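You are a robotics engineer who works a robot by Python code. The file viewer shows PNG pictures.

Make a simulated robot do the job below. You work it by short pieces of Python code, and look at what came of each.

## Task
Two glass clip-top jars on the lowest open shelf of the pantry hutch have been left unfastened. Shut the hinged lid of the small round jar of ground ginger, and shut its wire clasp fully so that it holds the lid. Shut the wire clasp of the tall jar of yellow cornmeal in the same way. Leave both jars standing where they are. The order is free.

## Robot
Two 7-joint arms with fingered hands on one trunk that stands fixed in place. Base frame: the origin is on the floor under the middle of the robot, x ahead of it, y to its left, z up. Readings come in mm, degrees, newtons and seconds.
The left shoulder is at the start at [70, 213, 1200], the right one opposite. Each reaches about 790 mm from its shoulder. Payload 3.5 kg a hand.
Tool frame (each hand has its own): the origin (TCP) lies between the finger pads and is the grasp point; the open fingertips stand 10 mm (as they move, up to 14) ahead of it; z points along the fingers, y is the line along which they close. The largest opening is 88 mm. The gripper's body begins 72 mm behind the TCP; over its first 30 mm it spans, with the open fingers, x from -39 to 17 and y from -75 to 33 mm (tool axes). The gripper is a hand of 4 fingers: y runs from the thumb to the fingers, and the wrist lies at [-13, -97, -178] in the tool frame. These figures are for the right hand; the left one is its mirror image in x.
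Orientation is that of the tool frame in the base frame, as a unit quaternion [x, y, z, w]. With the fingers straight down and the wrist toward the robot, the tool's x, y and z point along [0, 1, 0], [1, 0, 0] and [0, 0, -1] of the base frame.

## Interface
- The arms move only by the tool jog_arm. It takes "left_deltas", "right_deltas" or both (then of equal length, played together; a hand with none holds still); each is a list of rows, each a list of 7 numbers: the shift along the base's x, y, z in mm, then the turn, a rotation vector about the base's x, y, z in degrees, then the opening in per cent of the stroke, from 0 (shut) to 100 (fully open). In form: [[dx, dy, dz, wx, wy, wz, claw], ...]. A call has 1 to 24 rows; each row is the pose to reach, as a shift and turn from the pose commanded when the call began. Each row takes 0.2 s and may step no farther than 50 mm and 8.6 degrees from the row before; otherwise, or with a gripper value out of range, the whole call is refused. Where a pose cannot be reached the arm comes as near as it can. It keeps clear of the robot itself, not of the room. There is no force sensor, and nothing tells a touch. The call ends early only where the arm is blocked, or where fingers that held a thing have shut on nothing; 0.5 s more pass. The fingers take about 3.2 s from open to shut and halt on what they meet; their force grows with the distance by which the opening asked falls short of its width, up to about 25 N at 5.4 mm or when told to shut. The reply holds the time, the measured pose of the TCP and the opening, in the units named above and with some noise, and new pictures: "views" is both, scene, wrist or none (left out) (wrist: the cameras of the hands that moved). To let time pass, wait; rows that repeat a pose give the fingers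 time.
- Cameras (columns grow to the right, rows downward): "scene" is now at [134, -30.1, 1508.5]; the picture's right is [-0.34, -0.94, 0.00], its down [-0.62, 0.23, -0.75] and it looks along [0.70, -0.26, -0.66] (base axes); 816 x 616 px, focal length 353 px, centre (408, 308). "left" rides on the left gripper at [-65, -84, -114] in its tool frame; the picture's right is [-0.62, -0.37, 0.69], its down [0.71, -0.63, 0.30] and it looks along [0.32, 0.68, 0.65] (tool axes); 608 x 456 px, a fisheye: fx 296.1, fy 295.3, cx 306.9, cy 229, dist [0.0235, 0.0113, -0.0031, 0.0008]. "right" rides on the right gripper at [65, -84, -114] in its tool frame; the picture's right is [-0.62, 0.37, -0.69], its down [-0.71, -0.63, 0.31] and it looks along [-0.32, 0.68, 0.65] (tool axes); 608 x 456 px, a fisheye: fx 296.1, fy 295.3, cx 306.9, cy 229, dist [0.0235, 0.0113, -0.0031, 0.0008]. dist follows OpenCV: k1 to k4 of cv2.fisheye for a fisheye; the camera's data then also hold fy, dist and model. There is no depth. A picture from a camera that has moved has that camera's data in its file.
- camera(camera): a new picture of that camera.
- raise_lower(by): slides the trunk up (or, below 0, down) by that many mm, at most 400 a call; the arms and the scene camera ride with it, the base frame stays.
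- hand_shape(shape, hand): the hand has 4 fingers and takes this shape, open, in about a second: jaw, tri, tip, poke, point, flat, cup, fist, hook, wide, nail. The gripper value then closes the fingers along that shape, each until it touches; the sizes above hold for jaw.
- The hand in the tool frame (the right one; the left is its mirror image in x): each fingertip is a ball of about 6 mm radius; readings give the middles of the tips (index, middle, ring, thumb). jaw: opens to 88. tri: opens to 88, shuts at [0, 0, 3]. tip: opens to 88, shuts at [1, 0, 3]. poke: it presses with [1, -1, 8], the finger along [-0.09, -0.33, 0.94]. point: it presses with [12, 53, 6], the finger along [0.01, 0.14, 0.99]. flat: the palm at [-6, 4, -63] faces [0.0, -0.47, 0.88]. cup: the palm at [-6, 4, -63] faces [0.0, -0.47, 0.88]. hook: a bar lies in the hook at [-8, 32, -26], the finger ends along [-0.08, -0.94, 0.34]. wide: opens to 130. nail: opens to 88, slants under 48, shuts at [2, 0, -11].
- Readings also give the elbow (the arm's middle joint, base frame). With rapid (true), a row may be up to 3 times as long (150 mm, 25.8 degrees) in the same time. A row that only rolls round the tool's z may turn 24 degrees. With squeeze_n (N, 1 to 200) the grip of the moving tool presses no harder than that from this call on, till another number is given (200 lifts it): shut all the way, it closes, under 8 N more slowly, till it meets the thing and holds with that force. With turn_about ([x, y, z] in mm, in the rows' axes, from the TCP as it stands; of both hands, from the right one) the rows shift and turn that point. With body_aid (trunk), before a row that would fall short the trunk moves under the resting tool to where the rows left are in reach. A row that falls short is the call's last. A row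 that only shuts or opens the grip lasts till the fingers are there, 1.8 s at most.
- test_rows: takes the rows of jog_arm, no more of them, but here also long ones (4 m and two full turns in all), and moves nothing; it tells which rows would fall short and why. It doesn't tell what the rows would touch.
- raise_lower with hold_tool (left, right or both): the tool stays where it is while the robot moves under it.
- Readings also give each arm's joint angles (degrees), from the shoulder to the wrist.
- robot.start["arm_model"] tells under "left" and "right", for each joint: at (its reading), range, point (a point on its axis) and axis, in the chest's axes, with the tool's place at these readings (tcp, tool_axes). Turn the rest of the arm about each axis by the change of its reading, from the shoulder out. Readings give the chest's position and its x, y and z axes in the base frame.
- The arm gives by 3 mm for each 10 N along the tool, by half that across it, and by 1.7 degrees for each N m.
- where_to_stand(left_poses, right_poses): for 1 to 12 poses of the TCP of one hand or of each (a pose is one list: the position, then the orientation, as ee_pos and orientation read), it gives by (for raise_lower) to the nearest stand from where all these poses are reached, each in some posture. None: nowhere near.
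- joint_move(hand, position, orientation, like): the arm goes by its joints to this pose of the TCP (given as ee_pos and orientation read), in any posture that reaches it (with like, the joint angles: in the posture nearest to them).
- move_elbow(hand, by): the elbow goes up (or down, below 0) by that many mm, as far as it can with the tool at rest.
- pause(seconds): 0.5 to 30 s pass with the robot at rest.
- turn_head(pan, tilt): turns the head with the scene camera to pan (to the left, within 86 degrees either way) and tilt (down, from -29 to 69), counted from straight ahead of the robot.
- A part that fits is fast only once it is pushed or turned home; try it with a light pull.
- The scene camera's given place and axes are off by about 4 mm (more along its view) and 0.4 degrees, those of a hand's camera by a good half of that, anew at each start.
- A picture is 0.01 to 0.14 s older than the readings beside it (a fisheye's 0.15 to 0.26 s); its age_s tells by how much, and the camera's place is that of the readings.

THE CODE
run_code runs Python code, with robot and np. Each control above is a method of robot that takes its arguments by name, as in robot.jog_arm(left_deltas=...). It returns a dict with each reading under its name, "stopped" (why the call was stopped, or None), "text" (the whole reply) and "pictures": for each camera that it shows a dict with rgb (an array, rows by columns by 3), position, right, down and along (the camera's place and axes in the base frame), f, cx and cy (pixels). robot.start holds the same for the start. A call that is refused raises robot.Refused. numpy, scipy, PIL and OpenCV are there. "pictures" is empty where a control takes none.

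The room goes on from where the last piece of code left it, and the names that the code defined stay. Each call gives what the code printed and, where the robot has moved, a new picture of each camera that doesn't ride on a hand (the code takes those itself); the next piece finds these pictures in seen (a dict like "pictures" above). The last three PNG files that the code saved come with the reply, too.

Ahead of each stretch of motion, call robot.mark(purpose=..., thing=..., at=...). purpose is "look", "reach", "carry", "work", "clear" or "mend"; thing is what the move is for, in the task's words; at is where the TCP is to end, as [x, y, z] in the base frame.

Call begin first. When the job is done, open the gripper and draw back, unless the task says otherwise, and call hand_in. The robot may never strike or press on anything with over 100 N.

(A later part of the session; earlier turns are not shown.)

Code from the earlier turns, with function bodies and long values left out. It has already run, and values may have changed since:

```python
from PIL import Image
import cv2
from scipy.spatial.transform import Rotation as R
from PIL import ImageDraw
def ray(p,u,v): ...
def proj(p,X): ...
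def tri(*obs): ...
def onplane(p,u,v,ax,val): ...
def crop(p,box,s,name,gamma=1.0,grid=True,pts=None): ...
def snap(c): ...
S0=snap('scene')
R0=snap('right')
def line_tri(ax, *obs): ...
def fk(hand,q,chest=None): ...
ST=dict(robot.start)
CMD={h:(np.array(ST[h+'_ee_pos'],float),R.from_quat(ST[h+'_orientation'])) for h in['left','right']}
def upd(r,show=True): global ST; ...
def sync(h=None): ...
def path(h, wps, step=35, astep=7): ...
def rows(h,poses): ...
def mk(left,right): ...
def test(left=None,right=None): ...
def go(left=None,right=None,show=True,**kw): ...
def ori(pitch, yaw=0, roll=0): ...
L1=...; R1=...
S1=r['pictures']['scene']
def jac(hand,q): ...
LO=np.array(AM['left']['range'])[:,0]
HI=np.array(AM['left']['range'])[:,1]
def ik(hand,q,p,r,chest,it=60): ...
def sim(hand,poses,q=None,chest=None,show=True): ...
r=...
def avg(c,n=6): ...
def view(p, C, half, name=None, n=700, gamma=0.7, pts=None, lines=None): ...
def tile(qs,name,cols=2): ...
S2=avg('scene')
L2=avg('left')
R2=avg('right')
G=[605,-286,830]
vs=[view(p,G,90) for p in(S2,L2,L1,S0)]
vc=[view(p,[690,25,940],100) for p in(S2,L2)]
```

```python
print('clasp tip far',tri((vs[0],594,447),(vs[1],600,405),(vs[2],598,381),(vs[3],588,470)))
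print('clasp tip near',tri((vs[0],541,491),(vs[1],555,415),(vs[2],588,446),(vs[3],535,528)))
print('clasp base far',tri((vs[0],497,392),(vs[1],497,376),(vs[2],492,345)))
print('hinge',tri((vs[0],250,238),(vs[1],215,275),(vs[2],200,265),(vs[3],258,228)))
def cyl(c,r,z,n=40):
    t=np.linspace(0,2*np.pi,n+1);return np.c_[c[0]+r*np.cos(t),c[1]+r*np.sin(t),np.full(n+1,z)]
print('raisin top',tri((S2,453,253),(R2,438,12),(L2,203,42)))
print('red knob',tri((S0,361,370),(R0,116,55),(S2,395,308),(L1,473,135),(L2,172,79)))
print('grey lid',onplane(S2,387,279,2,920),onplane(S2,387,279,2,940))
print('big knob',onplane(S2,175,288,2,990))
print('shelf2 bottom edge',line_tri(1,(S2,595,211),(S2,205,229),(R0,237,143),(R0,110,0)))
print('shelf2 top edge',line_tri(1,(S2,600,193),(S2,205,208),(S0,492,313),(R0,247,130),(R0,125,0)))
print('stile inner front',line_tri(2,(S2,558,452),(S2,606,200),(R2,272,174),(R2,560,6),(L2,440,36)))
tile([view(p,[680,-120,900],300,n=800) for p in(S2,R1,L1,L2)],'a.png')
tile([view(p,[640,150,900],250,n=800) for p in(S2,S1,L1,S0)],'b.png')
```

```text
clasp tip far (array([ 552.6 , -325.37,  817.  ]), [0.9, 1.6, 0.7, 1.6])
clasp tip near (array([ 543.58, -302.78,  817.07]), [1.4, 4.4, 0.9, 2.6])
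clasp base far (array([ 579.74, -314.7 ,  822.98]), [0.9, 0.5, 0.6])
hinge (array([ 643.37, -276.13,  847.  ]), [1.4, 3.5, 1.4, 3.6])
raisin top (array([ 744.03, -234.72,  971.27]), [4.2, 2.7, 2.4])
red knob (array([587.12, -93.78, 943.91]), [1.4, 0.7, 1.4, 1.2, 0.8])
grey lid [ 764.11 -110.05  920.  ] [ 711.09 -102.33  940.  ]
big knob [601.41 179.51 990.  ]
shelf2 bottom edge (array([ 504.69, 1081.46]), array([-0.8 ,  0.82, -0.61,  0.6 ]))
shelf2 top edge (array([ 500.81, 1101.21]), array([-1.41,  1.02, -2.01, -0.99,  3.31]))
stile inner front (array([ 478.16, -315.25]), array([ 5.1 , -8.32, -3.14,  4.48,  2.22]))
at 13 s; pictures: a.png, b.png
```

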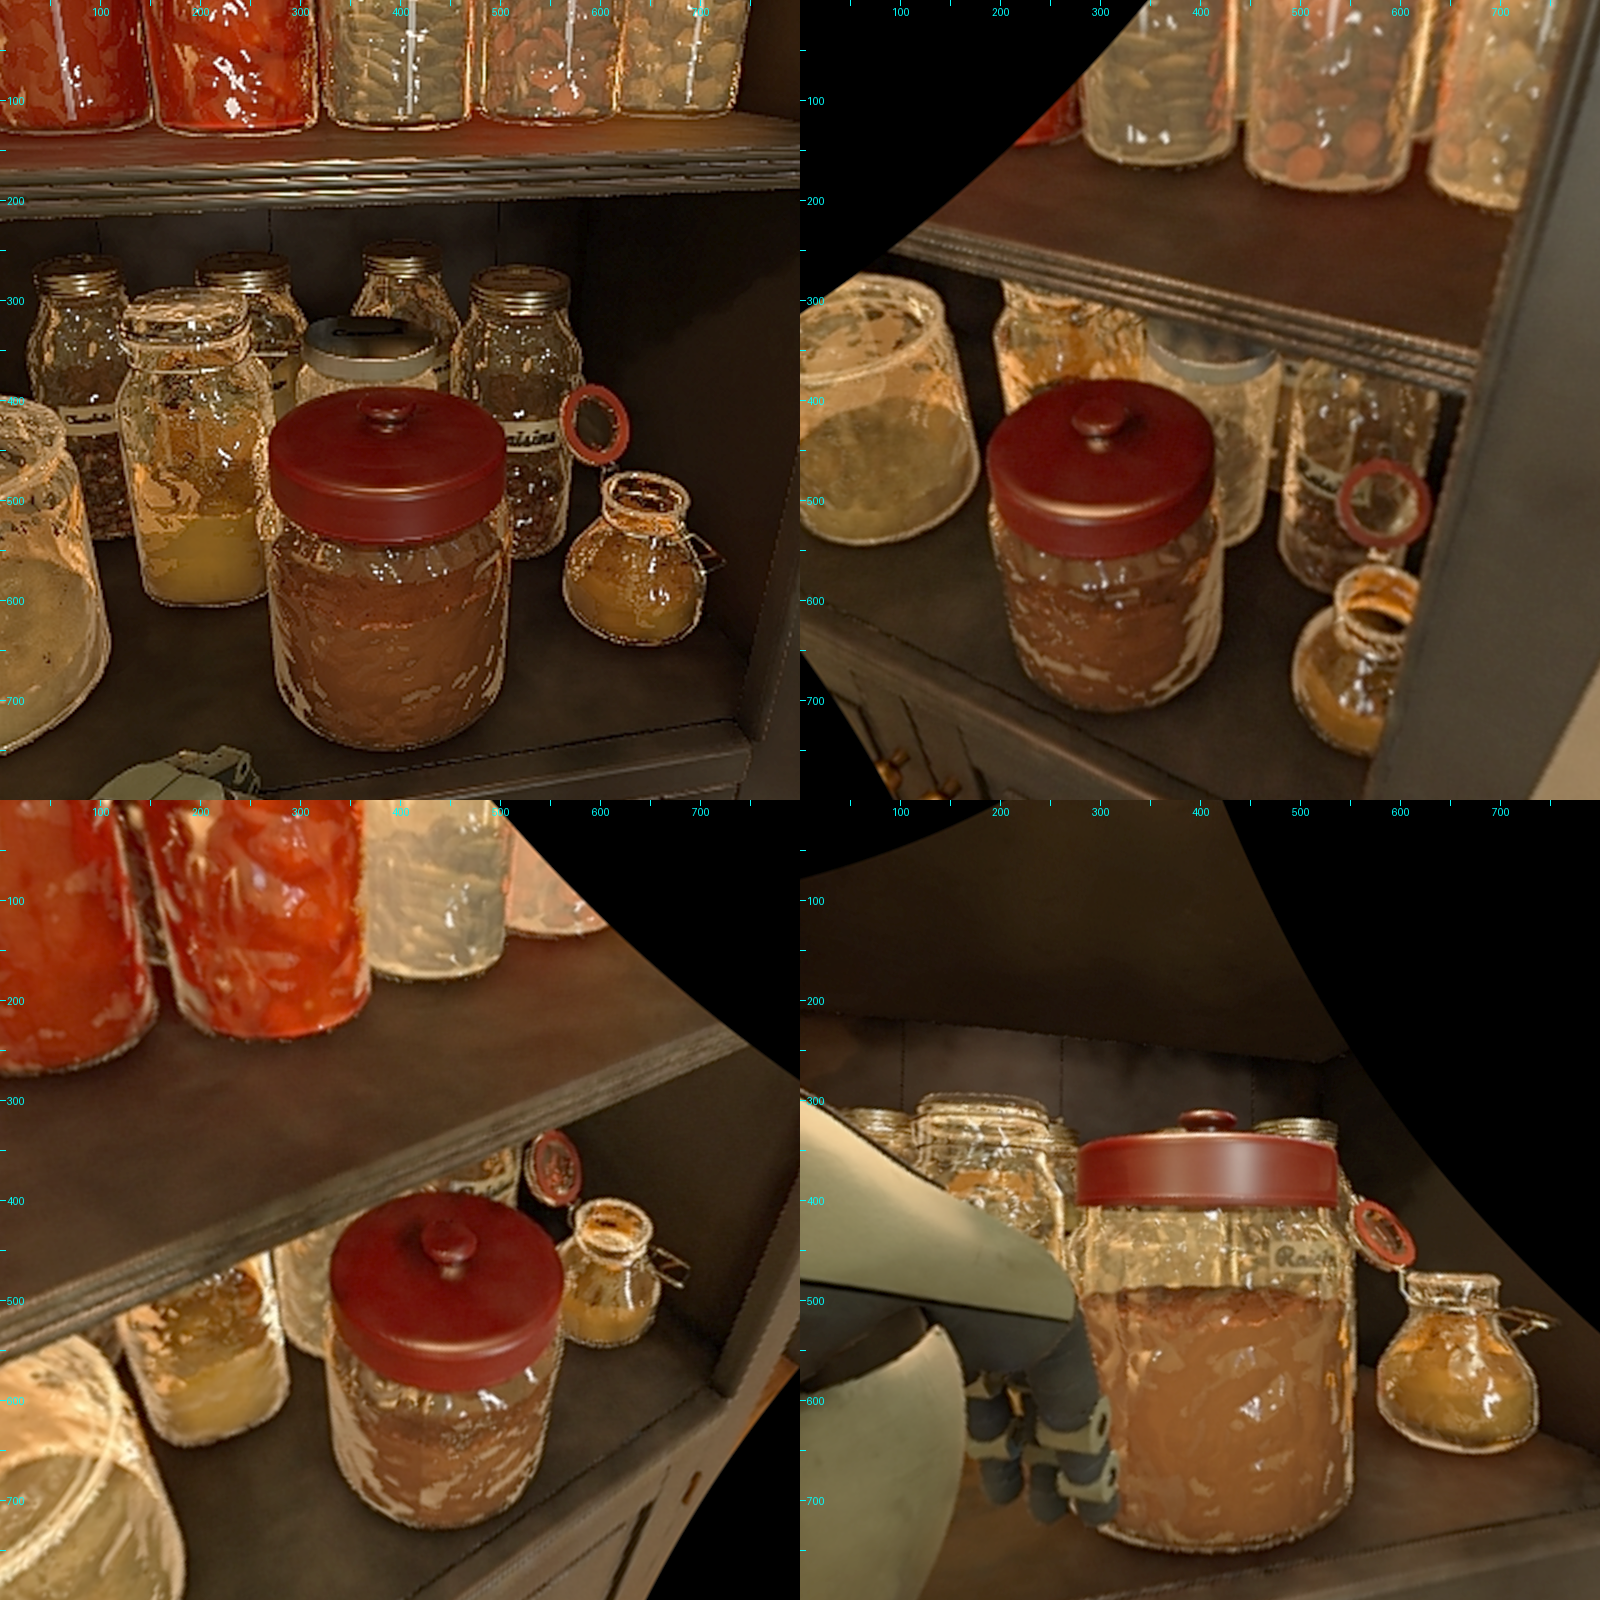

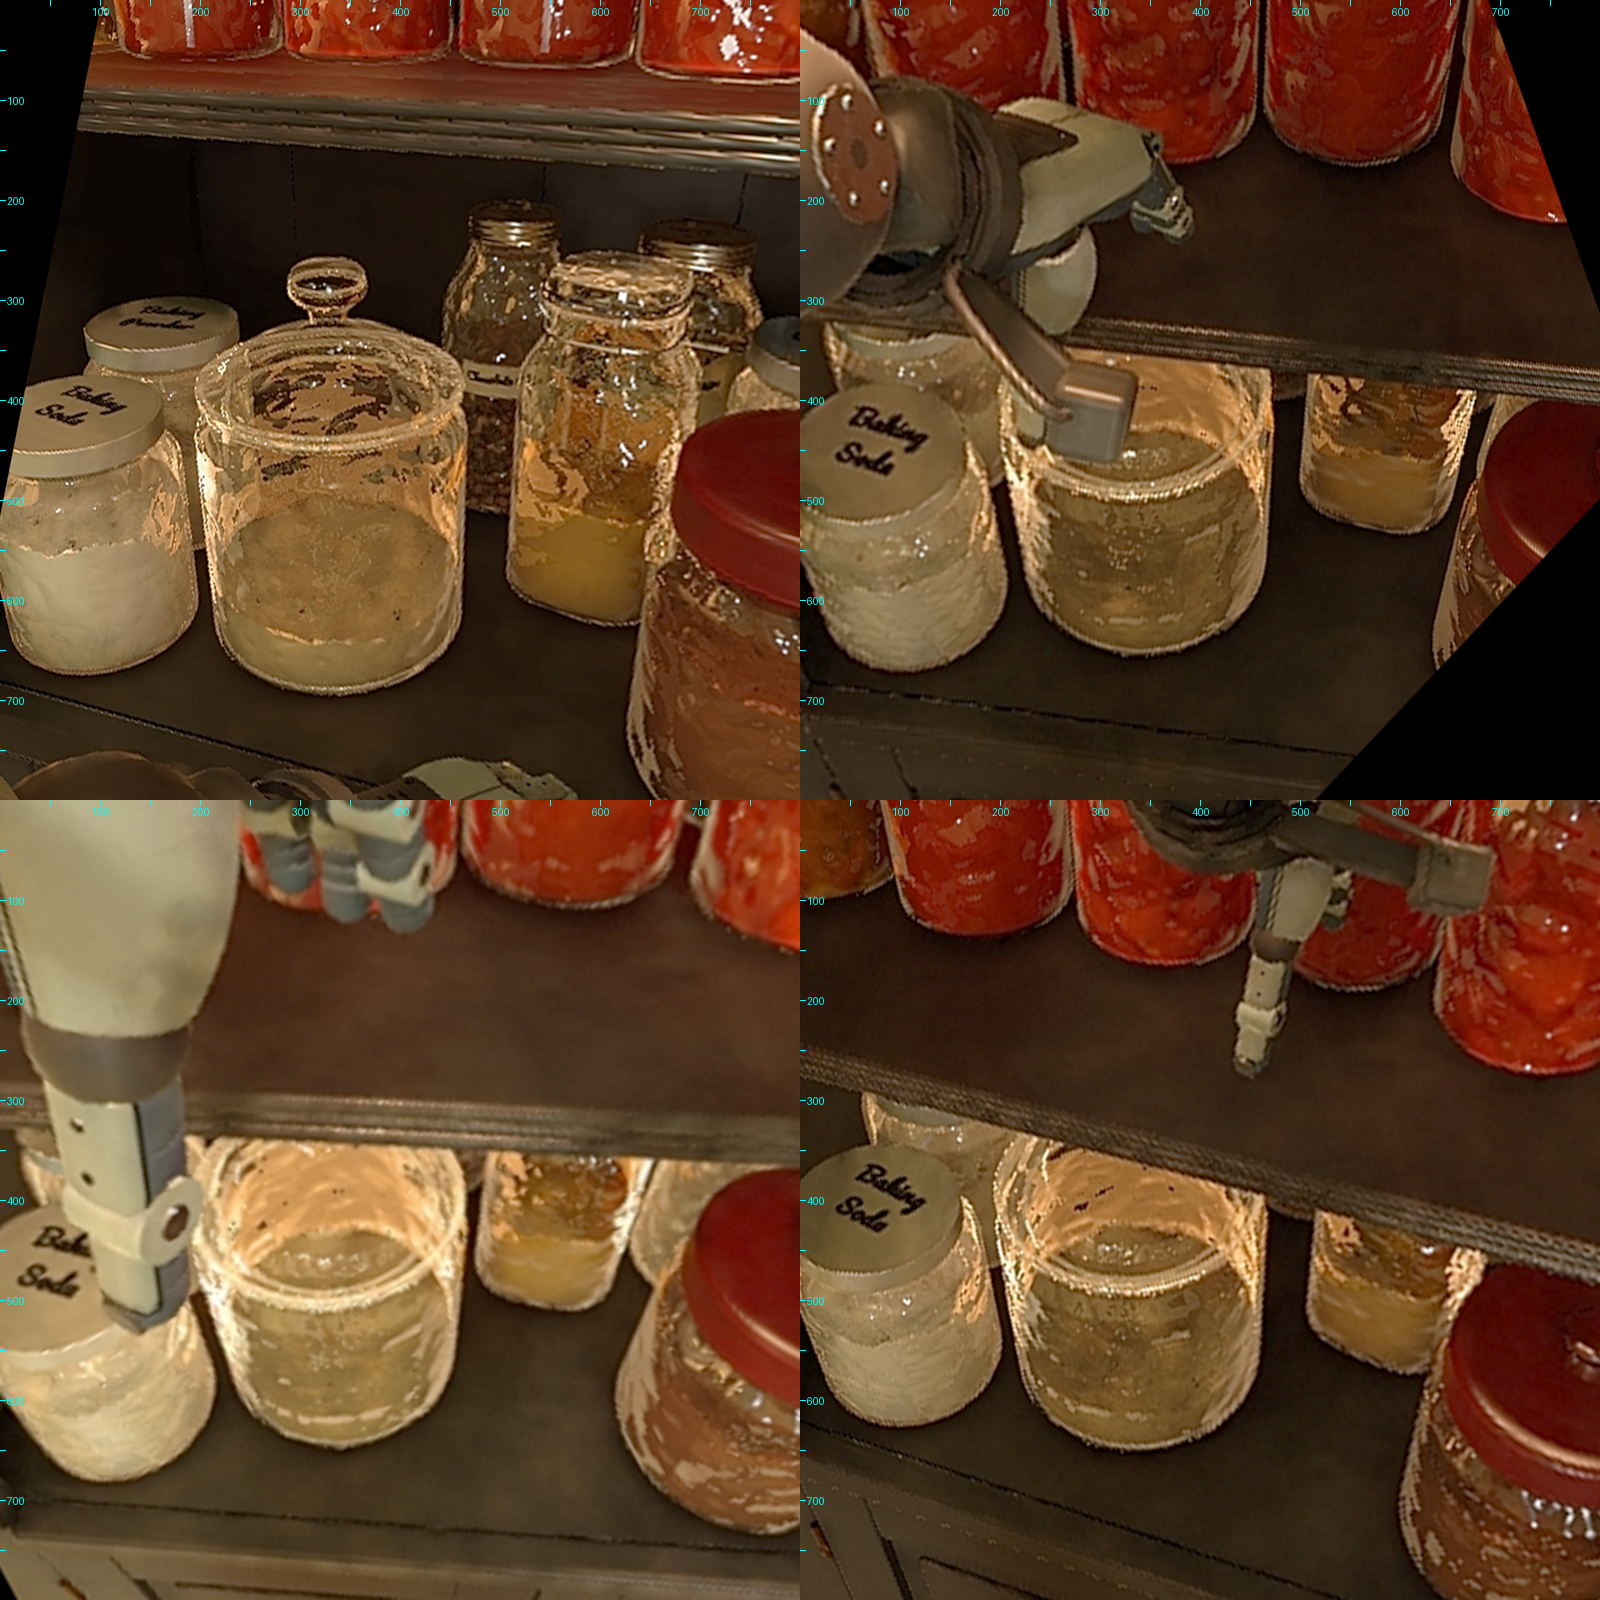

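```python
CYL={'red':((587,-95),76,735,926),'redknob':((587,-95),17,926,947),'big':((634,194),87,735,918),'bigdome':((634,194),50,918,940),'bigknob':((634,194),26,940,990),
'corn':((723,31),55,735,925),'cornneck':((723,31),47,925,977),'grey':((742,-107),53,735,930),'rais':((748,-236),54,735,935),'raistop':((748,-236),40,935,973),
'choc':((825,125),53,735,965),'back2':((835,-15),53,735,955),'ging':((604,-286),51,735,800),'gingneck':((604,-286),31,800,847)}
BOX={'floor':((470,-370,0),(900,460,735)),'shelf2':((498,-350,1080),(900,440,1105)),'stile':((462,-372,0),(497,-310,2000)),'side':((470,-372,0),(900,-350,2000)),'wall':((140,476,0),(900,600,2000)),'stileL':((462,390,0),(497,470,2000)),'shelf3':((495,-350,1345),(900,440,1372))}
def scene_lines():
    L=[]
    for c,r,z0,z1 in CYL.values(): L+=[cyl(c,r,z0),cyl(c,r,z1)]
    L.append([(497,-310,735),(497,-310,1080),(497,390,1080)]);L.append([(462,-310,735),(462,-310,1080)]);L.append([(497,-350,735),(900,-350,735),(900,-350,1080),(497,-350,1080)]);L.append([(470,-310,735),(470,390,735)])
    return L
tile([view(p,[660,-60,880],330,n=800,lines=scene_lines(),gamma=.55) for p in(S2,R1,L1,L2)],'a.png')
```

```text
at 13 s; pictures: a.png
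```

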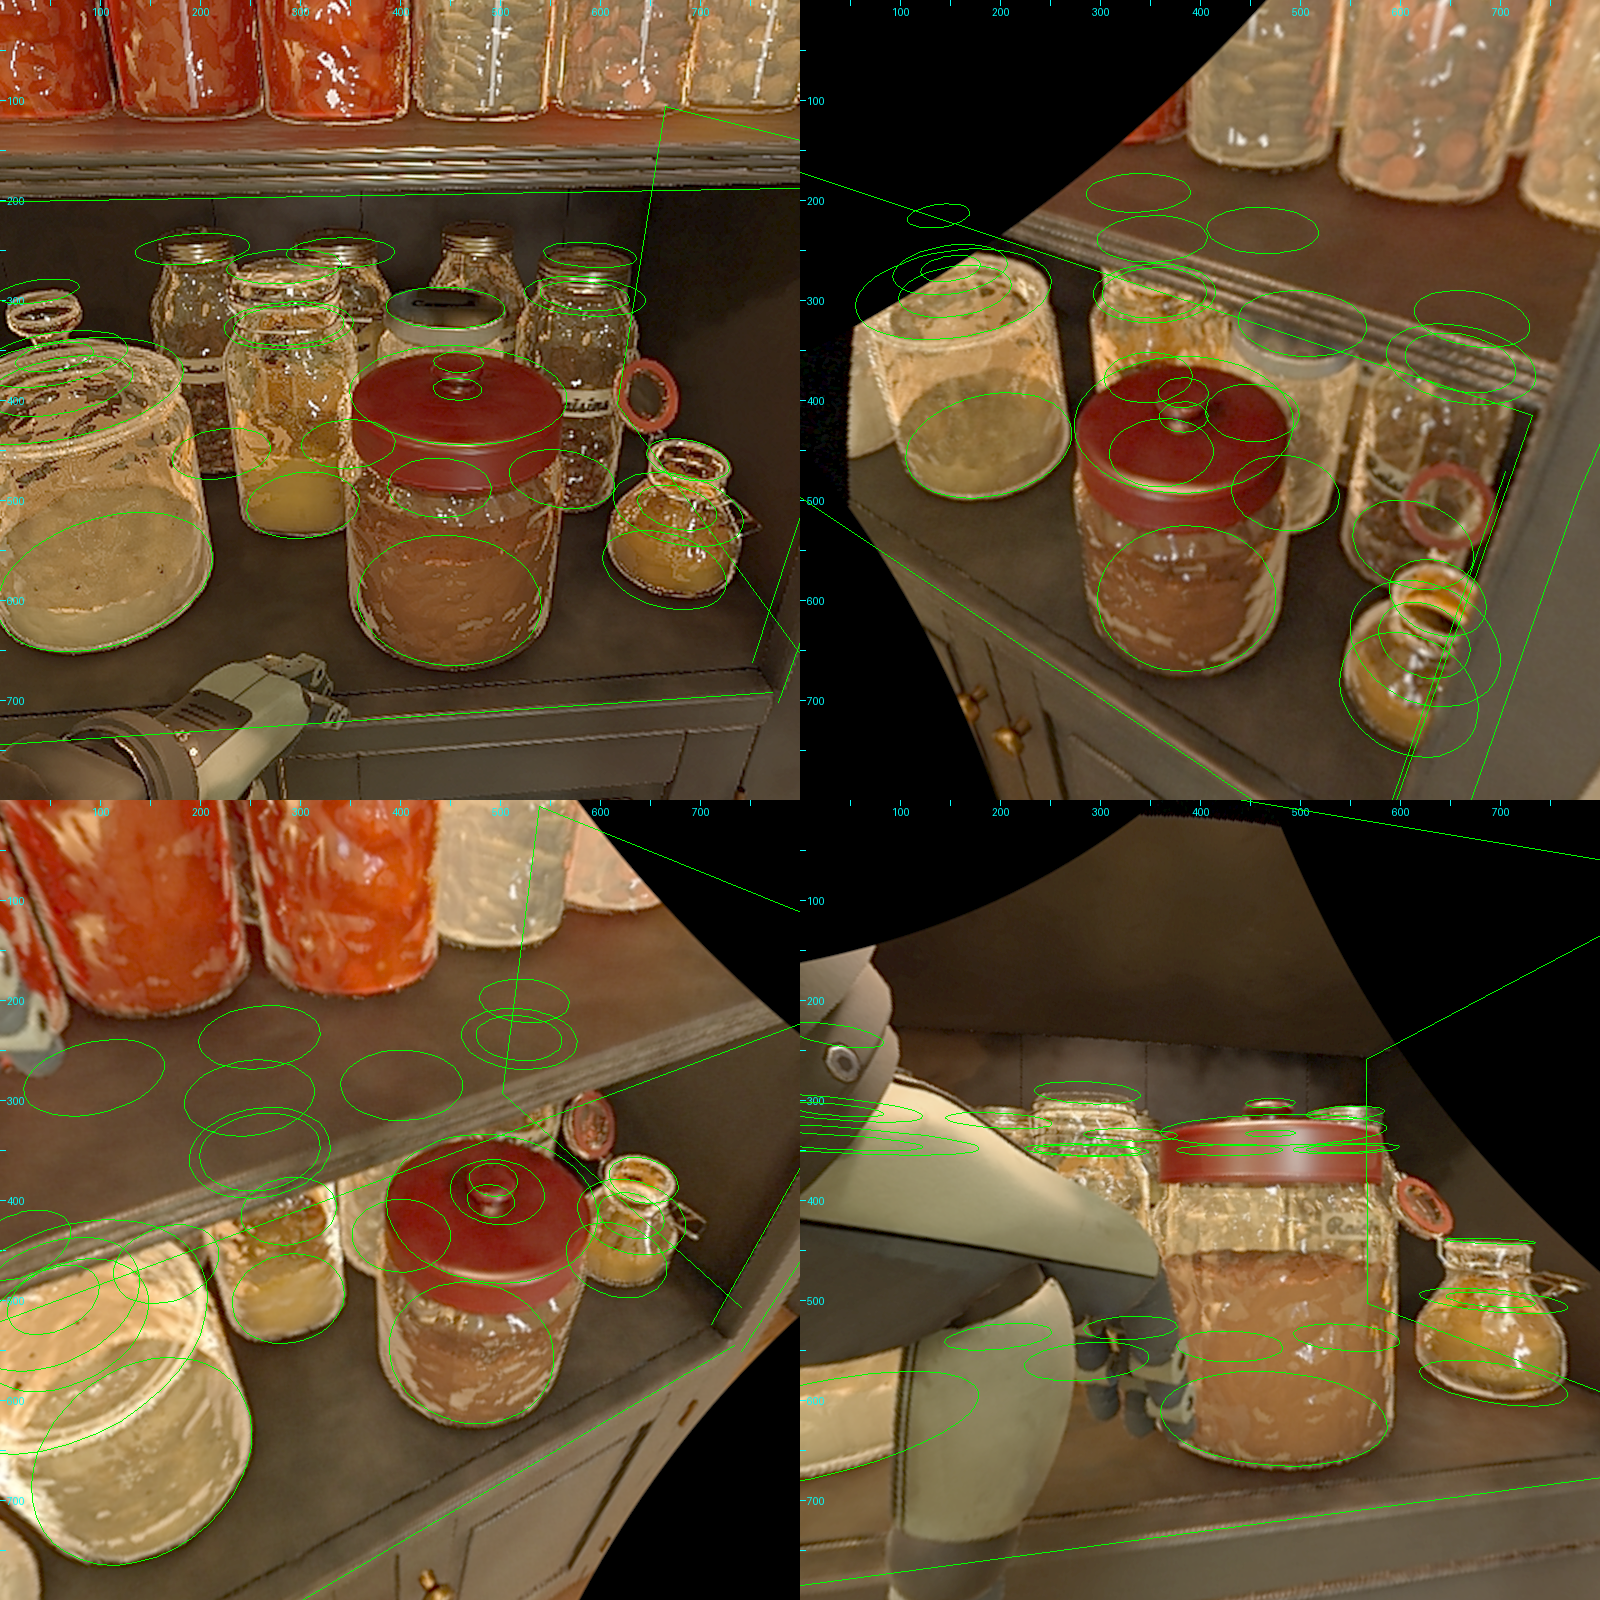

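```python
CYL['red']=((586,-95),82,735,880);CYL['redlid']=((586,-95),76,880,924);CYL['grey']=((730,-106),54,735,933)
F=np.array([0,.6055,.7959]);W=np.array([-13,-97,-178.])
CA=np.array([-.32,.68,.65]);CP=np.array([65,-84,-114.])
def seg(a,b,r0,r1,n,name): 
    a=np.array(a,float);b=np.array(b,float)
    return [(name,a+(b-a)*t,r0+(r1-r0)*t) for t in np.linspace(0,1,n)]
def hand_spheres(h,g=100,tips=None):
    S=[('wrist',W,41),('wrist',W+45*F,33),('wrist',W+75*F,33)]
    S+=[('cam',CP-16*CA,24)]+seg(CP-25*CA,W+50*F+[45,-15,12],12,12,3,'cam')
    for x in(2,-11,-24): S+=seg(W+100*F+[x+13,0,0],(x,20,-52),17,15,4,'palm')
    w=6+44*g/100
    if tips is None: tips=[(5,w,2),(-9,w,3),(-23,w,0),(0,-w,2)]
    for t,x in zip(tips[:3],(7,-9,-25)): S+=seg((x,28,-42),t,9,6.5,5,'finger')
    S+=seg((-2,-28,-80),(0,-32,-55),18,17,2,'thumb')+seg((0,-33,-45),tips[3],10,6.5,5,'thumb')
    C=np.array([s[1] for s in S]);
    if h=='left': C=C*[-1,1,1]
    return [s[0] for s in S],C,np.array([s[2] for s in S])
def sdf(P,skip=()):
    out={}
    for k,(c,r,z0,z1) in CYL.items():
        if k in skip: continue
        d=np.c_[np.hypot(P[:,0]-c[0],P[:,1]-c[1])-r,np.abs(P[:,2]-(z0+z1)/2)-(z1-z0)/2]
        out[k]=np.linalg.norm(np.maximum(d,0),axis=1)+np.minimum(d.max(1),0)
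    for k,(a,b) in BOX.items():
        if k in skip: continue
        a=np.array(a);b=np.array(b);d=np.abs(P-(a+b)/2)-(b-a)/2
        out[k]=np.linalg.norm(np.maximum(d,0),axis=1)+np.minimum(d.max(1),0)
    return out
def body(h,p,r,g,pts=None,tips=None):
    n,C,rad=hand_spheres(h,g,tips);P=r.apply(C)+p
    if pts is not None:
        A=seg(pts[3],pts[4],50,46,6,'forearm');n=n+[a[0] for a in A];P=np.vstack([P,[a[1] for a in A]]);rad=np.r_[rad,[a[2] for a in A]]
    return n,P,rad
def clear(h,p,r,g,pts=None,tips=None,skip=(),top=3):
    n,P,rad=body(h,p,r,g,pts,tips)
    res=[]
    for k,d in sdf(P,skip).items():
        d=d-rad;i=d.argmin();res.append((round(float(d[i])),k,n[i]))
    return sorted(res)[:top]
def check(h,poses,q=None,chest=None,tips=None,skip=(),every=1):
    o=sim(h,poses,q,chest,False)
    for i,((p,r,g),(q,e,pts)) in enumerate(zip(poses,o)):
        if i%every==0 or i==len(poses)-1: print(np.round(p).astype(int),np.round(q).astype(int),'e',round(e),'elb',np.round(pts[3]).astype(int),clear(h,p,r,g,pts,tips,skip))
    return o[-1][0]
def draw_body(q,h,p,r,g,pts=None,tips=None):
    n,P,rad=body(h,p,r,g,pts,tips);d=ImageDraw.Draw(q['im'])
    for X,ra in zip(P,rad):
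        z=(X-q['position'])@q['along']
        if z<20: continue
        u,v=proj(q,X);s=ra*q['f']/z;d.ellipse([u-s,v-s,u+s,v+s],outline=(0,255,0))
qs=[]
for h,C in(('right',(330,-360,850)),('left',(330,50,860))):
    q=view(S2,C,190,n=800);draw_body(q,h,*CMD[h],100,fk(h,ST[h+'_joint angles'],ST['chest position'])[2]);qs.append(q)
tile(qs,'a.png')
```

```text
at 13 s; pictures: a.png
```

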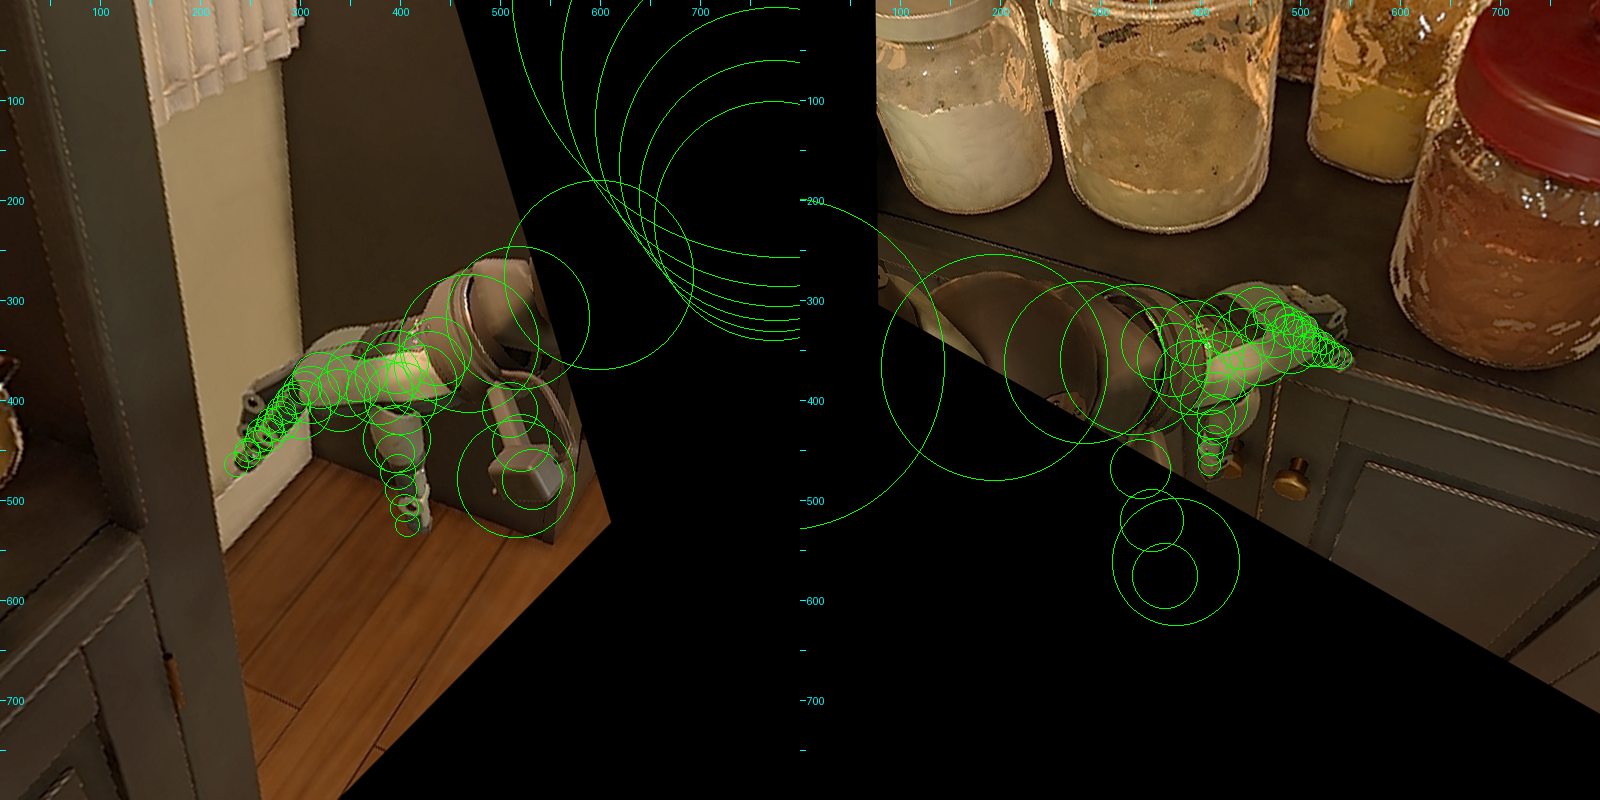

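```python
def hand_spheres(h,g=100,tips=None):
    S=[('wrist',W,40),('wrist',W+45*F,33),('wrist',W+72*F,33)]
    S+=[('cam',CP-14*CA,24)]+seg(CP-25*CA,W+50*F+[45,-15,12],12,12,3,'cam')
    for x in(3,-10,-24): S+=seg(W+100*F+[x+13,0,0],(x,28,-50),18,15,5,'palm')
    w=6+44*g/100
    if tips is None: tips=[(5,w,2),(-9,w,3),(-23,w,0),(0,-w,2)]
    for t,x in zip(tips[:3],(9,-9,-27)):
        t=np.array(t,float);k=np.array([x,36,-44.]);d=t-k;L=np.linalg.norm(d);n=np.array([0,d[2],-d[1]])/L
        m=(k+t)/2+n*np.sqrt(max(30**2-(L/2)**2,4))*.7
        S+=seg(k,m,9,8,3,'finger')+seg(m,t,8,6.5,4,'finger')[1:]
    S+=seg((-2,-28,-80),(0,-32,-55),18,17,2,'thumb')+seg((0,-33,-45),tips[3],10,6.5,5,'thumb')
    C=np.array([s[1] for s in S]);
    if h=='left': C=C*[-1,1,1]
    return [s[0] for s in S],C,np.array([s[2] for s in S])
pr=path('right',[((395,-255,830),ori(18,8),100),((520,-245,880),ori(40,0),100)],step=30)
check('right',pr)
pl=path('left',[((440,20,880),ori(30,-25),100),((590,40,955),ori(52,-8),100)],step=32)
check('left',pl)
t=test(pl,pr)
```

```text
[ 384 -344  777] [161  -7 -70 135 -69  -7 -41] e 0 elb [ 173 -202 1098] [(18, 'stile', 'finger'), (26, 'side', 'finger'), (55, 'floor', 'finger')]
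[ 387 -322  790] [163 -12 -68 138 -69  -7 -37] e 0 elb [ 164 -175 1099] [(16, 'stile', 'finger'), (26, 'side', 'finger'), (66, 'floor', 'finger')]
[ 390 -300  804] [165 -18 -67 140 -70  -6 -33] e 0 elb [ 154 -148 1098] [(14, 'stile', 'finger'), (37, 'side', 'finger'), (78, 'floor', 'finger')]
[ 392 -277  817] [167 -23 -65 141 -70  -5 -28] e 0 elb [ 143 -121 1093] [(17, 'stile', 'finger'), (54, 'side', 'finger'), (91, 'floor', 'finger')]
[ 395 -255  830] [170 -23 -60 140 -67  -4 -26] e 17 elb [ 130 -119 1096] [(33, 'stile', 'finger'), (73, 'side', 'finger'), (104, 'floor', 'finger')]
[ 420 -253  840] [170 -23 -56 138 -64   3 -22] e 16 elb [ 132 -118 1095] [(28, 'stile', 'finger'), (68, 'side', 'finger'), (97, 'ging', 'finger')]
[ 445 -251  850] [170 -23 -51 137 -61  10 -18] e 14 elb [ 134 -117 1094] [(23, 'stile', 'palm'), (63, 'side', 'palm'), (80, 'gingneck', 'finger')]
[ 470 -249  860] [170 -23 -47 134 -56  16 -14] e 11 elb [ 135 -116 1094] [(22, 'stile', 'palm'), (62, 'side', 'palm'), (66, 'gingneck', 'finger')]
[ 495 -247  870] [170 -23 -41 132 -50  22  -9] e 7 elb [ 137 -114 1093] [(23, 'stile', 'palm'), (59, 'gingneck', 'finger'), (63, 'side', 'palm')]
[ 520 -245  880] [170 -23 -36 130 -43  28  -3] e 2 elb [ 139 -112 1091] [(24, 'stile', 'palm'), (60, 'gingneck', 'finger'), (64, 'redlid', 'finger')]
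[399  24 813] [154  32  71 138  52   8  -6] e 0 elb [ 193  347 1055] [(79, 'wall', 'forearm'), (85, 'red', 'finger'), (88, 'floor', 'finger')]
[412  23 835] [155  32  71 135  52   9  -7] e 0 elb [ 189  348 1056] [(74, 'red', 'finger'), (78, 'wall', 'forearm'), (83, 'redlid', 'finger')]
[426  21 858] [155  32  72 133  52  11  -8] e 0 elb [ 187  348 1058] [(63, 'red', 'finger'), (69, 'redlid', 'finger'), (78, 'wall', 'forearm')]
[440  20 880] [156  32  72 130  52  13  -9] e 0 elb [ 185  347 1059] [(58, 'red', 'finger'), (59, 'redlid', 'finger'), (79, 'wall', 'forearm')]
[465  23 892] [155  30  70 127  53  17 -10] e 0 elb [ 191  340 1059] [(46, 'redlid', 'finger'), (54, 'red', 'finger'), (86, 'wall', 'forearm')]
[490  27 905] [153  29  68 123  52  21 -11] e 0 elb [ 198  333 1059] [(37, 'redlid', 'finger'), (59, 'red', 'finger'), (93, 'wall', 'forearm')]
[515  30 918] [152  27  67 120  52  25 -12] e 0 elb [ 206  325 1059] [(39, 'redlid', 'finger'), (69, 'red', 'finger'), (84, 'big', 'finger')]
[540  33 930] [151  25  66 116  52  30 -12] e 0 elb [ 214  316 1058] [(49, 'redlid', 'finger'), (71, 'red', 'thumb'), (78, 'big', 'finger')]
[565  37 942] [149  23  64 111  51  33 -13] e 0 elb [ 223  306 1056] [(63, 'red', 'thumb'), (64, 'redlid', 'finger'), (68, 'cornneck', 'finger')]
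[590  40 955] [147  21  63 106  49  37 -14] e 0 elb [ 233  294 1054] [(49, 'cornneck', 'finger'), (57, 'shelf2', 'finger'), (59, 'redlid', 'thumb')]
right hand would fall short: row 4, 5, 6, 7, 8, 9, 10 (row 4: the arm would meet the robot's body; short by 17.0 mm and 1.0 degrees; another posture of the arm reaches the last pose; with body_aid the robot looks for a place from which the rows are in reach)
left fingertips at the last pose, as now bent (base frame): [[620.0, 30.0, 993.0], [624.0, 43.0, 993.0], [623.0, 58.0, 995.0], [560.0, 43.0, 915.0]]
right fingertips at the last pose, as now bent (base frame): [[557.0, -239.0, 911.0], [558.0, -253.0, 911.0], [556.0, -267.0, 913.0], [481.0, -244.0, 848.0]]
at 13 s; pictures: scene
```

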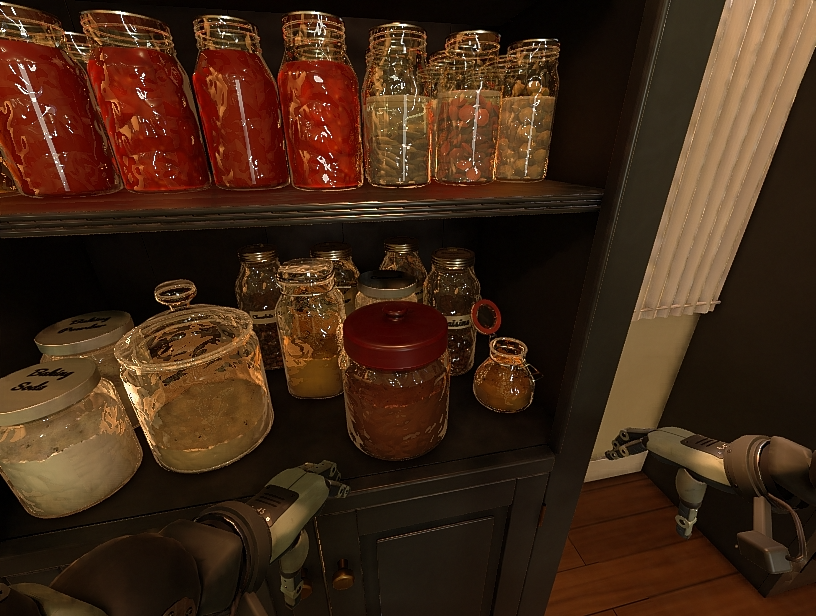

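```python
print('cabinet corner',onplane(S0,618,463,2,0),onplane(S0,553,388,2,0),onplane(R1,308,403,2,0), onplane(R1,250,405,2,0))
def family(h,p,r,q0,chest=None,step=6):
    chest=np.array(ST['chest position'] if chest is None else chest,float)
    q,e,_=ik(h,q0,p,r,chest,300)
    if e>1: return []
    res=[]
    for sg in(1,-1):
        qq=q.copy();prev=None;lst=[]
        for i in range(90):
            J=jac(h,qq)[2];n=np.linalg.svd(J)[2][-1]
            if prev is None: n=n*sg*np.sign(n[1]+1e-9)
            elif n@prev<0: n=-n
            prev=n;q2=qq+n*step
            if (q2<LO).any() or (q2>HI).any(): break
            qq,e,pts=ik(h,q2,p,r,chest)
            if e>1: break
            lst.append((qq.copy(),pts))
        res=lst if sg==1 else lst[::-1]+res
    return res
def jcheck(h,q1,g=100,n=10,q0=None,tips=None):
    q0=np.array(ST[h+'_joint angles'] if q0 is None else q0)
    for t in np.linspace(0,1,n+1):
        P,M,pts=fk(h,q0+(q1-q0)*t,ST['chest position']);print(np.round(P),'elb',np.round(pts[3]),clear(h,P,R.from_matrix(M),g,pts,tips))
fam=family('right',(385,-220,830),ori(18,15),ST['right_joint angles'])
for q,pts in fam[::3]: print(np.round(q),np.round(pts[3]))
print()
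fam0=family('right',*CMD['right'],ST['right_joint angles'])
for q,pts in fam0[::3]: print(np.round(q),np.round(pts[3]))
```

```text
cabinet corner [  474.65 -1118.7      0.  ] [  894.12 -1100.55     0.  ] [ 1167.63 -1449.53     0.  ] [  898.34 -1095.57     0.  ]

[150.  -5. -79. 132. -81.  -6. -42.] [ 221. -216. 1075.]
[162.  -1. -68. 133. -64.  -9. -44.] [ 167. -233. 1100.]
at 13 s; pictures: none, as the robot has not moved
```

```python
def postures(h,p,r,chest=None,n=14,seed=0):
    rng=np.random.default_rng(seed);fams=[]
    chest=np.array(ST['chest position'] if chest is None else chest,float)
    for i in range(n):
        q0=LO+(HI-LO)*rng.uniform(.15,.85,7)
        q,e,_=ik(h,q0,p,r,chest,250)
        if e>1: continue
        if any(min(np.linalg.norm(q-a) for a,_ in f)<15 for f in fams): continue
        f=family(h,p,r,q,chest)
        if f: fams.append(f)
    return fams
def frame(y,z):
    z=np.array(z,float);z/=np.linalg.norm(z);y=np.array(y,float);y=y-z*(y@z);y/=np.linalg.norm(y)
    return R.from_matrix(np.c_[np.cross(y,z),y,z])
for P,o in(((385,-170,830),ori(18,25)),((520,-245,880),ori(40,0)),((663,-269,873),frame((.37,-.93,0),(.71,.28,-.64)))):
    print(P)
    for f in postures('right',P,o):
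        for q,pts in f[::6]: print('  ',np.round(q),np.round(pts[3]),clear('right',P,o,100,pts))
        print('  --')
```

```text
(385, -170, 830)
   [120.  65. 120. 143.  84.  -7. -28.] [ 190. -468.  908.] [(77, 'red', 'finger'), (86, 'redlid', 'finger'), (107, 'floor', 'finger')]
   [145.  68.  90. 143.  71.  -7. -28.] [ 148. -473.  935.] [(77, 'red', 'finger'), (86, 'redlid', 'finger'), (107, 'floor', 'finger')]
   [166.  65.  63. 143.  60.  -7. -28.] [ 115. -469.  961.] [(77, 'red', 'finger'), (86, 'redlid', 'finger'), (107, 'floor', 'finger')]
  --
(520, -245, 880)
   [109.  62. 117. 128.  83.  35. -33.] [ 216. -460.  886.] [(24, 'stile', 'palm'), (60, 'gingneck', 'finger'), (64, 'redlid', 'finger')]
   [133.  64.  86. 128.  70.  32. -31.] [ 182. -465.  927.] [(24, 'stile', 'palm'), (60, 'gingneck', 'finger'), (64, 'redlid', 'finger')]
   [154.  61.  59. 129.  59.  30. -28.] [ 153. -457.  964.] [(24, 'stile', 'palm'), (60, 'gingneck', 'finger'), (64, 'redlid', 'finger')]
  --
   [ 65.  38. 144. 128. -80. 112. 148.] [ 299. -380.  742.] [(24, 'stile', 'palm'), (60, 'gingneck', 'finger'), (64, 'redlid', 'finger')]
  --
(663, -269, 873)
   [  73.   22.  145.   86.  -54.  103. -130.] [ 343. -308.  764.] [(8, 'side', 'finger'), (24, 'stile', 'forearm'), (25, 'gingneck', 'palm')]
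   [  80.   23.  134.   79.  -80.  107. -149.] [ 348. -307.  793.] [(8, 'side', 'finger'), (12, 'redlid', 'forearm'), (17, 'red', 'forearm')]
  --
   [149. -21. -29.  91. -12.  -8.  95.] [ 232. -118. 1050.] [(8, 'side', 'finger'), (25, 'gingneck', 'palm'), (37, 'stile', 'wrist')]
   [154.  -8.  -9.  91.  10.  -8.  80.] [ 220. -177. 1073.] [(8, 'side', 'finger'), (25, 'gingneck', 'palm'), (37, 'stile', 'wrist')]
   [153.  10.  14.  89.  34.  -3.  64.] [ 224. -254. 1070.] [(8, 'side', 'finger'), (25, 'gingneck', 'palm'), (37, 'stile', 'wrist')]
   [147.  23.  36.  86.  53.   5.  51.] [ 240. -310. 1042.] [(8, 'side', 'finger'), (25, 'gingneck', 'palm'), (37, 'stile', 'wrist')]
   [136.  32.  60.  82.  69.  17.  40.] [ 262. -347. 1000.] [(8, 'side', 'finger'), (25, 'gingneck', 'palm'), (28, 'shelf2', 'forearm')]
   [122.  36.  85.  78.  81.  30.  31.] [ 286. -362.  954.] [(8, 'side', 'finger'), (19, 'shelf2', 'forearm'), (20, 'stile', 'forearm')]
  --
at 13 s; pictures: none, as the robot has not moved
```

```python
ch=np.array(ST['chest position'])
for P,o in(((400,-190,850),ori(18,25)),((420,-200,850),ori(22,20))):
    q1,e,_=ik('right',[150,68,85,140,68,-7,-28],P,o,ch,200);print(q1,e)
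    jcheck('right',q1)
```

```text
[149.47  68.85  83.81 135.95  69.66  -9.95 -35.93] 0.00021137343352548607
[ 377. -365.  767.] elb [ 176. -225. 1097.] [(26, 'stile', 'finger'), (34, 'side', 'finger'), (52, 'floor', 'finger')]
[ 379. -329.  701.] elb [ 186. -258. 1089.] [(16, 'stile', 'finger'), (24, 'floor', 'finger'), (24, 'side', 'finger')]
[ 375. -282.  654.] elb [ 194. -289. 1078.] [(21, 'stile', 'finger'), (24, 'floor', 'finger'), (56, 'side', 'finger')]
[ 369. -233.  628.] elb [ 199. -318. 1065.] [(27, 'floor', 'finger'), (58, 'stile', 'palm'), (94, 'side', 'palm')]
[ 365. -188.  621.] elb [ 201. -345. 1051.] [(31, 'floor', 'finger'), (86, 'stile', 'wrist'), (107, 'side', 'wrist')]
[ 366. -151.  632.] elb [ 199. -370. 1035.] [(31, 'floor', 'finger'), (92, 'stile', 'wrist'), (107, 'red', 'palm')]
[ 371. -126.  658.] elb [ 194. -394. 1018.] [(26, 'floor', 'finger'), (82, 'red', 'palm'), (105, 'stile', 'wrist')]
[ 382. -115.  697.] elb [ 185. -417. 1000.] [(18, 'floor', 'finger'), (55, 'red', 'finger'), (117, 'stile', 'wrist')]
[ 393. -121.  744.] elb [ 173. -439.  981.] [(19, 'floor', 'finger'), (44, 'red', 'finger'), (105, 'redlid', 'palm')]
[ 401. -146.  797.] elb [ 157. -459.  959.] [(47, 'red', 'finger'), (65, 'floor', 'finger'), (69, 'redlid', 'finger')]
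[ 400. -190.  850.] elb [ 138. -477.  935.] [(72, 'red', 'finger'), (79, 'redlid', 'finger'), (96, 'stile', 'palm')]
[148.15  69.38  82.59 136.46  69.57  -2.25 -34.04] 0.0002707631928257788
[ 377. -365.  767.] elb [ 176. -225. 1097.] [(26, 'stile', 'finger'), (34, 'side', 'finger'), (52, 'floor', 'finger')]
[ 380. -331.  701.] elb [ 187. -259. 1089.] [(15, 'stile', 'finger'), (23, 'floor', 'finger'), (23, 'side', 'finger')]
[ 378. -286.  653.] elb [ 195. -290. 1078.] [(16, 'stile', 'finger'), (21, 'floor', 'finger'), (51, 'side', 'finger')]
[ 374. -237.  626.] elb [ 200. -319. 1064.] [(23, 'floor', 'finger'), (52, 'stile', 'palm'), (89, 'side', 'palm')]
[ 372. -192.  618.] elb [ 203. -346. 1049.] [(25, 'floor', 'finger'), (83, 'stile', 'wrist'), (108, 'side', 'wrist')]
[ 374. -155.  628.] elb [ 201. -371. 1033.] [(22, 'floor', 'finger'), (92, 'stile', 'wrist'), (105, 'red', 'palm')]
[ 382. -130.  653.] elb [ 196. -396. 1015.] [(15, 'floor', 'finger'), (78, 'red', 'palm'), (104, 'stile', 'wrist')]
[ 395. -119.  691.] elb [ 188. -419.  997.] [(5, 'floor', 'finger'), (45, 'red', 'finger'), (115, 'stile', 'wrist')]
[ 409. -126.  740.] elb [ 175. -440.  977.] [(4, 'floor', 'finger'), (30, 'red', 'finger'), (101, 'redlid', 'palm')]
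[ 420. -153.  795.] elb [ 159. -460.  955.] [(36, 'red', 'finger'), (61, 'redlid', 'finger'), (62, 'floor', 'finger')]
[ 420. -200.  850.] elb [ 140. -478.  931.] [(61, 'red', 'finger'), (68, 'redlid', 'finger'), (79, 'stile', 'palm')]
at 13 s; pictures: none, as the robot has not moved
```

```python
for P,o in(((385,-290,775),ori(10,10)),((385,-240,790),ori(10,10)),((390,-220,800),ori(8,15)),((420,-220,810),ori(12,15))):
    pp=path('right',[(P,o,100)],step=30)
    out=sim('right',pp,show=False)
    print(P,out[-1][0],out[-1][1],robot.test_rows(**mk(None,pp))['text'].split('\n')[0])
    fam=family('right',P,o,out[-1][0])
    for q,pts in fam[::6]+fam[-1:]: print('   ',np.round(q),np.round(pts[3]))
```

```text
(385, -290, 775) [161.31 -19.07 -65.06 140.48 -68.41  -6.42 -33.28] 0.00010882418699174171 every row is in reach
    [149. -23. -78. 140. -84.  -6. -33.] [ 218. -123. 1061.]
    [170. -14. -56. 141. -57.  -7. -34.] [ 135. -161. 1106.]
    [170. -14. -56. 141. -57.  -7. -34.] [ 135. -161. 1106.]
(385, -240, 790) [170.   -23.   -52.38 141.98 -59.58  -5.23 -25.83] 16.536958724790964 right hand would fall short: row 4, 5 (row 4: the arm would meet the robot's body; short by 26.0 mm and 0.0 degrees; another posture of the arm reaches the last pose; with body_aid the robot looks for a place from which the rows are in reach)
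(390, -220, 800) [170.   -23.   -49.41 137.26 -60.82  -8.98 -23.71] 22.88771950430144 right hand would fall short: row 4, 5, 6 (row 4: the arm would meet the robot's body; short by 15.0 mm and 1.0 degrees; another posture of the arm reaches the last pose; with body_aid the robot looks for a place from which the rows are in reach)
(420, -220, 810) [170.   -23.   -46.58 134.01 -60.65  -5.05 -19.73] 10.644087749886545 right hand would fall short: row 5, 6 (row 5: the arm would meet the robot's body; short by 18.0 mm and 1.0 degrees; another posture of the arm reaches the last pose; with body_aid the robot looks for a place from which the rows are in reach)
at 13 s; pictures: scene
```

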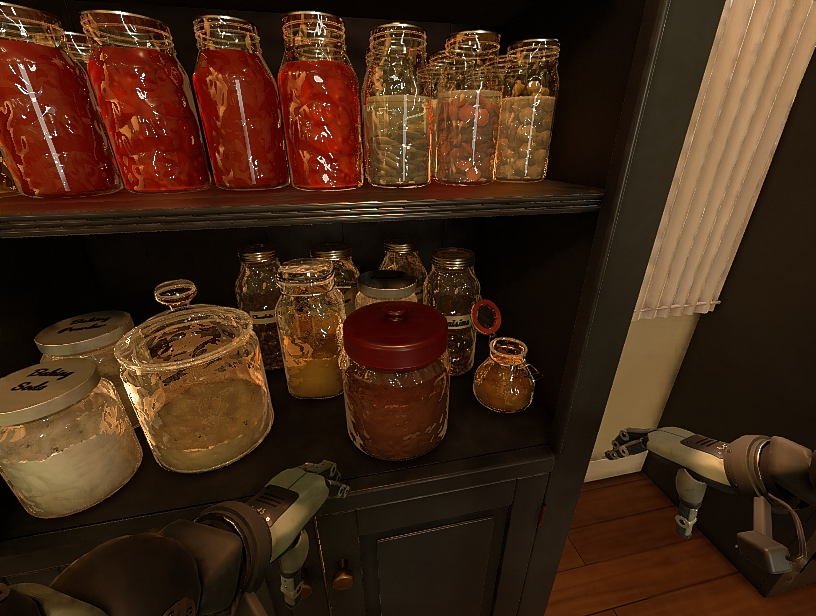

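```python
for P,o in(((385,-310,720),ori(12,10)),((385,-300,690),ori(12,10)),((385,-280,660),ori(12,10)),((385,-320,690),ori(20,10)),((385,-300,660),ori(20,10))):
    pp=path('right',[(P,o,100)],step=30)
    out=sim('right',pp,show=False)
    print(P,out[-1][0],out[-1][1],robot.test_rows(**mk(None,pp))['text'].split('\n')[0])
    fam=family('right',P,o,out[-1][0])
    for q,pts in fam[::6]+fam[-1:]: print('   ',np.round(q),np.round(pts[3]))
```

```text
(385, -310, 720) [154.68  -6.84 -63.32 143.86 -67.86   4.22 -48.14] 0.014762015242919941 right hand would fall short: row 3 (row 3: joint 4 at its end (1 is at the shoulder); short by 7.0 mm and 0.0 degrees; the last pose is in reach with the trunk moved by -50.0 mm; with body_aid the robot looks for a place from which the rows are in reach)
    [145. -11. -72. 144. -80.   4. -48.] [ 242. -184. 1060.]
    [166.   0. -53. 144. -51.   4. -48.] [ 155. -236. 1104.]
    [169.   2. -50. 144. -47.   4. -48.] [ 142. -247. 1106.]
(385, -300, 690) [170.    13.26 -41.33 144.   -35.11  11.05 -50.95] 9.515539328386922 right hand would fall short: row 3, 4 (row 3: joint 4 at its end (1 is at the shoulder); short by 5.0 mm and 0.0 degrees; the last pose is in reach with the trunk moved by -100.0 mm; with body_aid the robot looks for a place from which the rows are in reach)
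(385, -280, 660) [170.    27.71 -28.96 144.   -18.56  19.7  -52.06] 20.56146049567254 right hand would fall short: row 3, 4, 5 (row 3: joint 4 at its end (1 is at the shoulder); short by 10.0 mm and 0.0 degrees; the last pose is in reach with the trunk moved by -150.0 mm; with body_aid the robot looks for a place from which the rows are in reach)
(385, -320, 690) [170.    22.84 -49.87 144.   -44.51  13.58 -65.51] 12.267814124600541 right hand would fall short: row 3 (row 3: joint 4, 5 at its end (1 is at the shoulder); short by 30.0 mm and 3.0 degrees; the last pose is in reach with the trunk moved by -100.0 mm; with body_aid the robot looks for a place from which the rows are in reach)
(385, -300, 660) [170.    35.53 -41.14 144.   -33.55  21.65 -70.  ] 22.92148101873215 right hand would fall short: row 3, 4, 5 (row 3: joint 4 at its end (1 is at the shoulder); short by 13.0 mm and 1.0 degrees; the last pose is in reach with the trunk moved by 100.0 mm; with body_aid the robot looks for a place from which the rows are in reach)
at 13 s; pictures: scene
```

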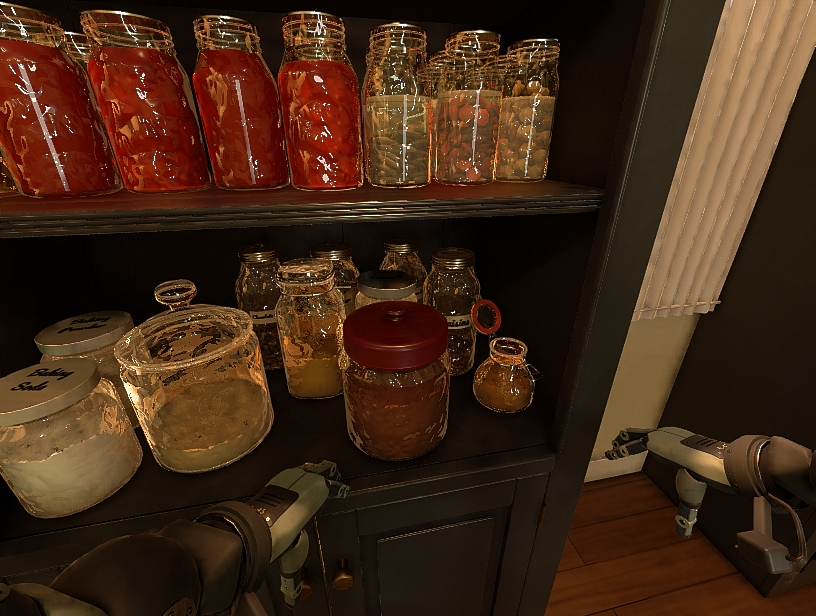

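```python
for P,o in(((440,-235,810),ori(0,5)),((470,-240,820),ori(5,0)),((500,-243,830),ori(10,0)),((420,-230,790),ori(-5,0))):
    pp=path('right',[((385,-300,775),ori(2,5),100),((410,-245,795),ori(0,5),100),(P,o,100)],step=30)
    out=sim('right',pp,show=False)
    print(P,out[-1][0],out[-1][1],robot.test_rows(**mk(None,pp))['text'].split('\n')[0],clear('right',P,o,100))
    fam=family('right',P,o,out[-1][0])
    for q,pts in fam[::6]+fam[-1:]: print('   ',np.round(q),np.round(pts[3]))
```

```text
(440, -235, 810) [170.   -23.   -37.97 122.25 -47.24 -18.28  -1.25] 5.280425741715965 right hand would fall short: row 4, 5, 6, 7, 8 (row 4: the arm would meet the robot's body; short by 20.0 mm and 1.0 degrees; another posture of the arm reaches the last pose; with body_aid the robot looks for a place from which the rows are in reach) [(37, 'stile', 'palm'), (59, 'ging', 'finger'), (66, 'floor', 'finger')]
(470, -240, 820) [170.   -23.   -35.06 120.32 -41.96 -13.66   4.18] 1.0418750936160137 right hand would fall short: row 4, 5, 6, 7, 8, 9 (row 4: the arm would meet the robot's body; short by 20.0 mm and 1.0 degrees; another posture of the arm reaches the last pose; with body_aid the robot looks for a place from which the rows are in reach) [(30, 'stile', 'palm'), (37, 'ging', 'finger'), (45, 'gingneck', 'finger')]
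(500, -243, 830) [166.9  -22.78 -36.15 116.97 -42.44  -8.42   5.74] 0.0013606359982196886 right hand would fall short: row 4, 5, 6, 7, 8, 9, 10 (row 4: the arm would meet the robot's body; short by 20.0 mm and 1.0 degrees; another posture of the arm reaches the last pose; with body_aid the robot looks for a place from which the rows are in reach) [(20, 'gingneck', 'finger'), (26, 'stile', 'palm'), (32, 'ging', 'finger')]
    [169. -20. -33. 117. -39.  -9.   5.] [ 146. -123. 1093.]
    [169. -20. -33. 117. -39.  -9.   5.] [ 146. -123. 1093.]
(420, -230, 790) [170.   -23.   -34.08 124.27 -41.18 -20.42   2.08] 15.843041318248693 right hand would fall short: row 4, 5, 6, 7, 8 (row 4: the arm would meet the robot's body; short by 20.0 mm and 1.0 degrees; another posture of the arm reaches the last pose; with body_aid the robot looks for a place from which the rows are in reach) [(41, 'floor', 'finger'), (42, 'stile', 'palm'), (72, 'ging', 'finger')]
at 13 s; pictures: scene
```

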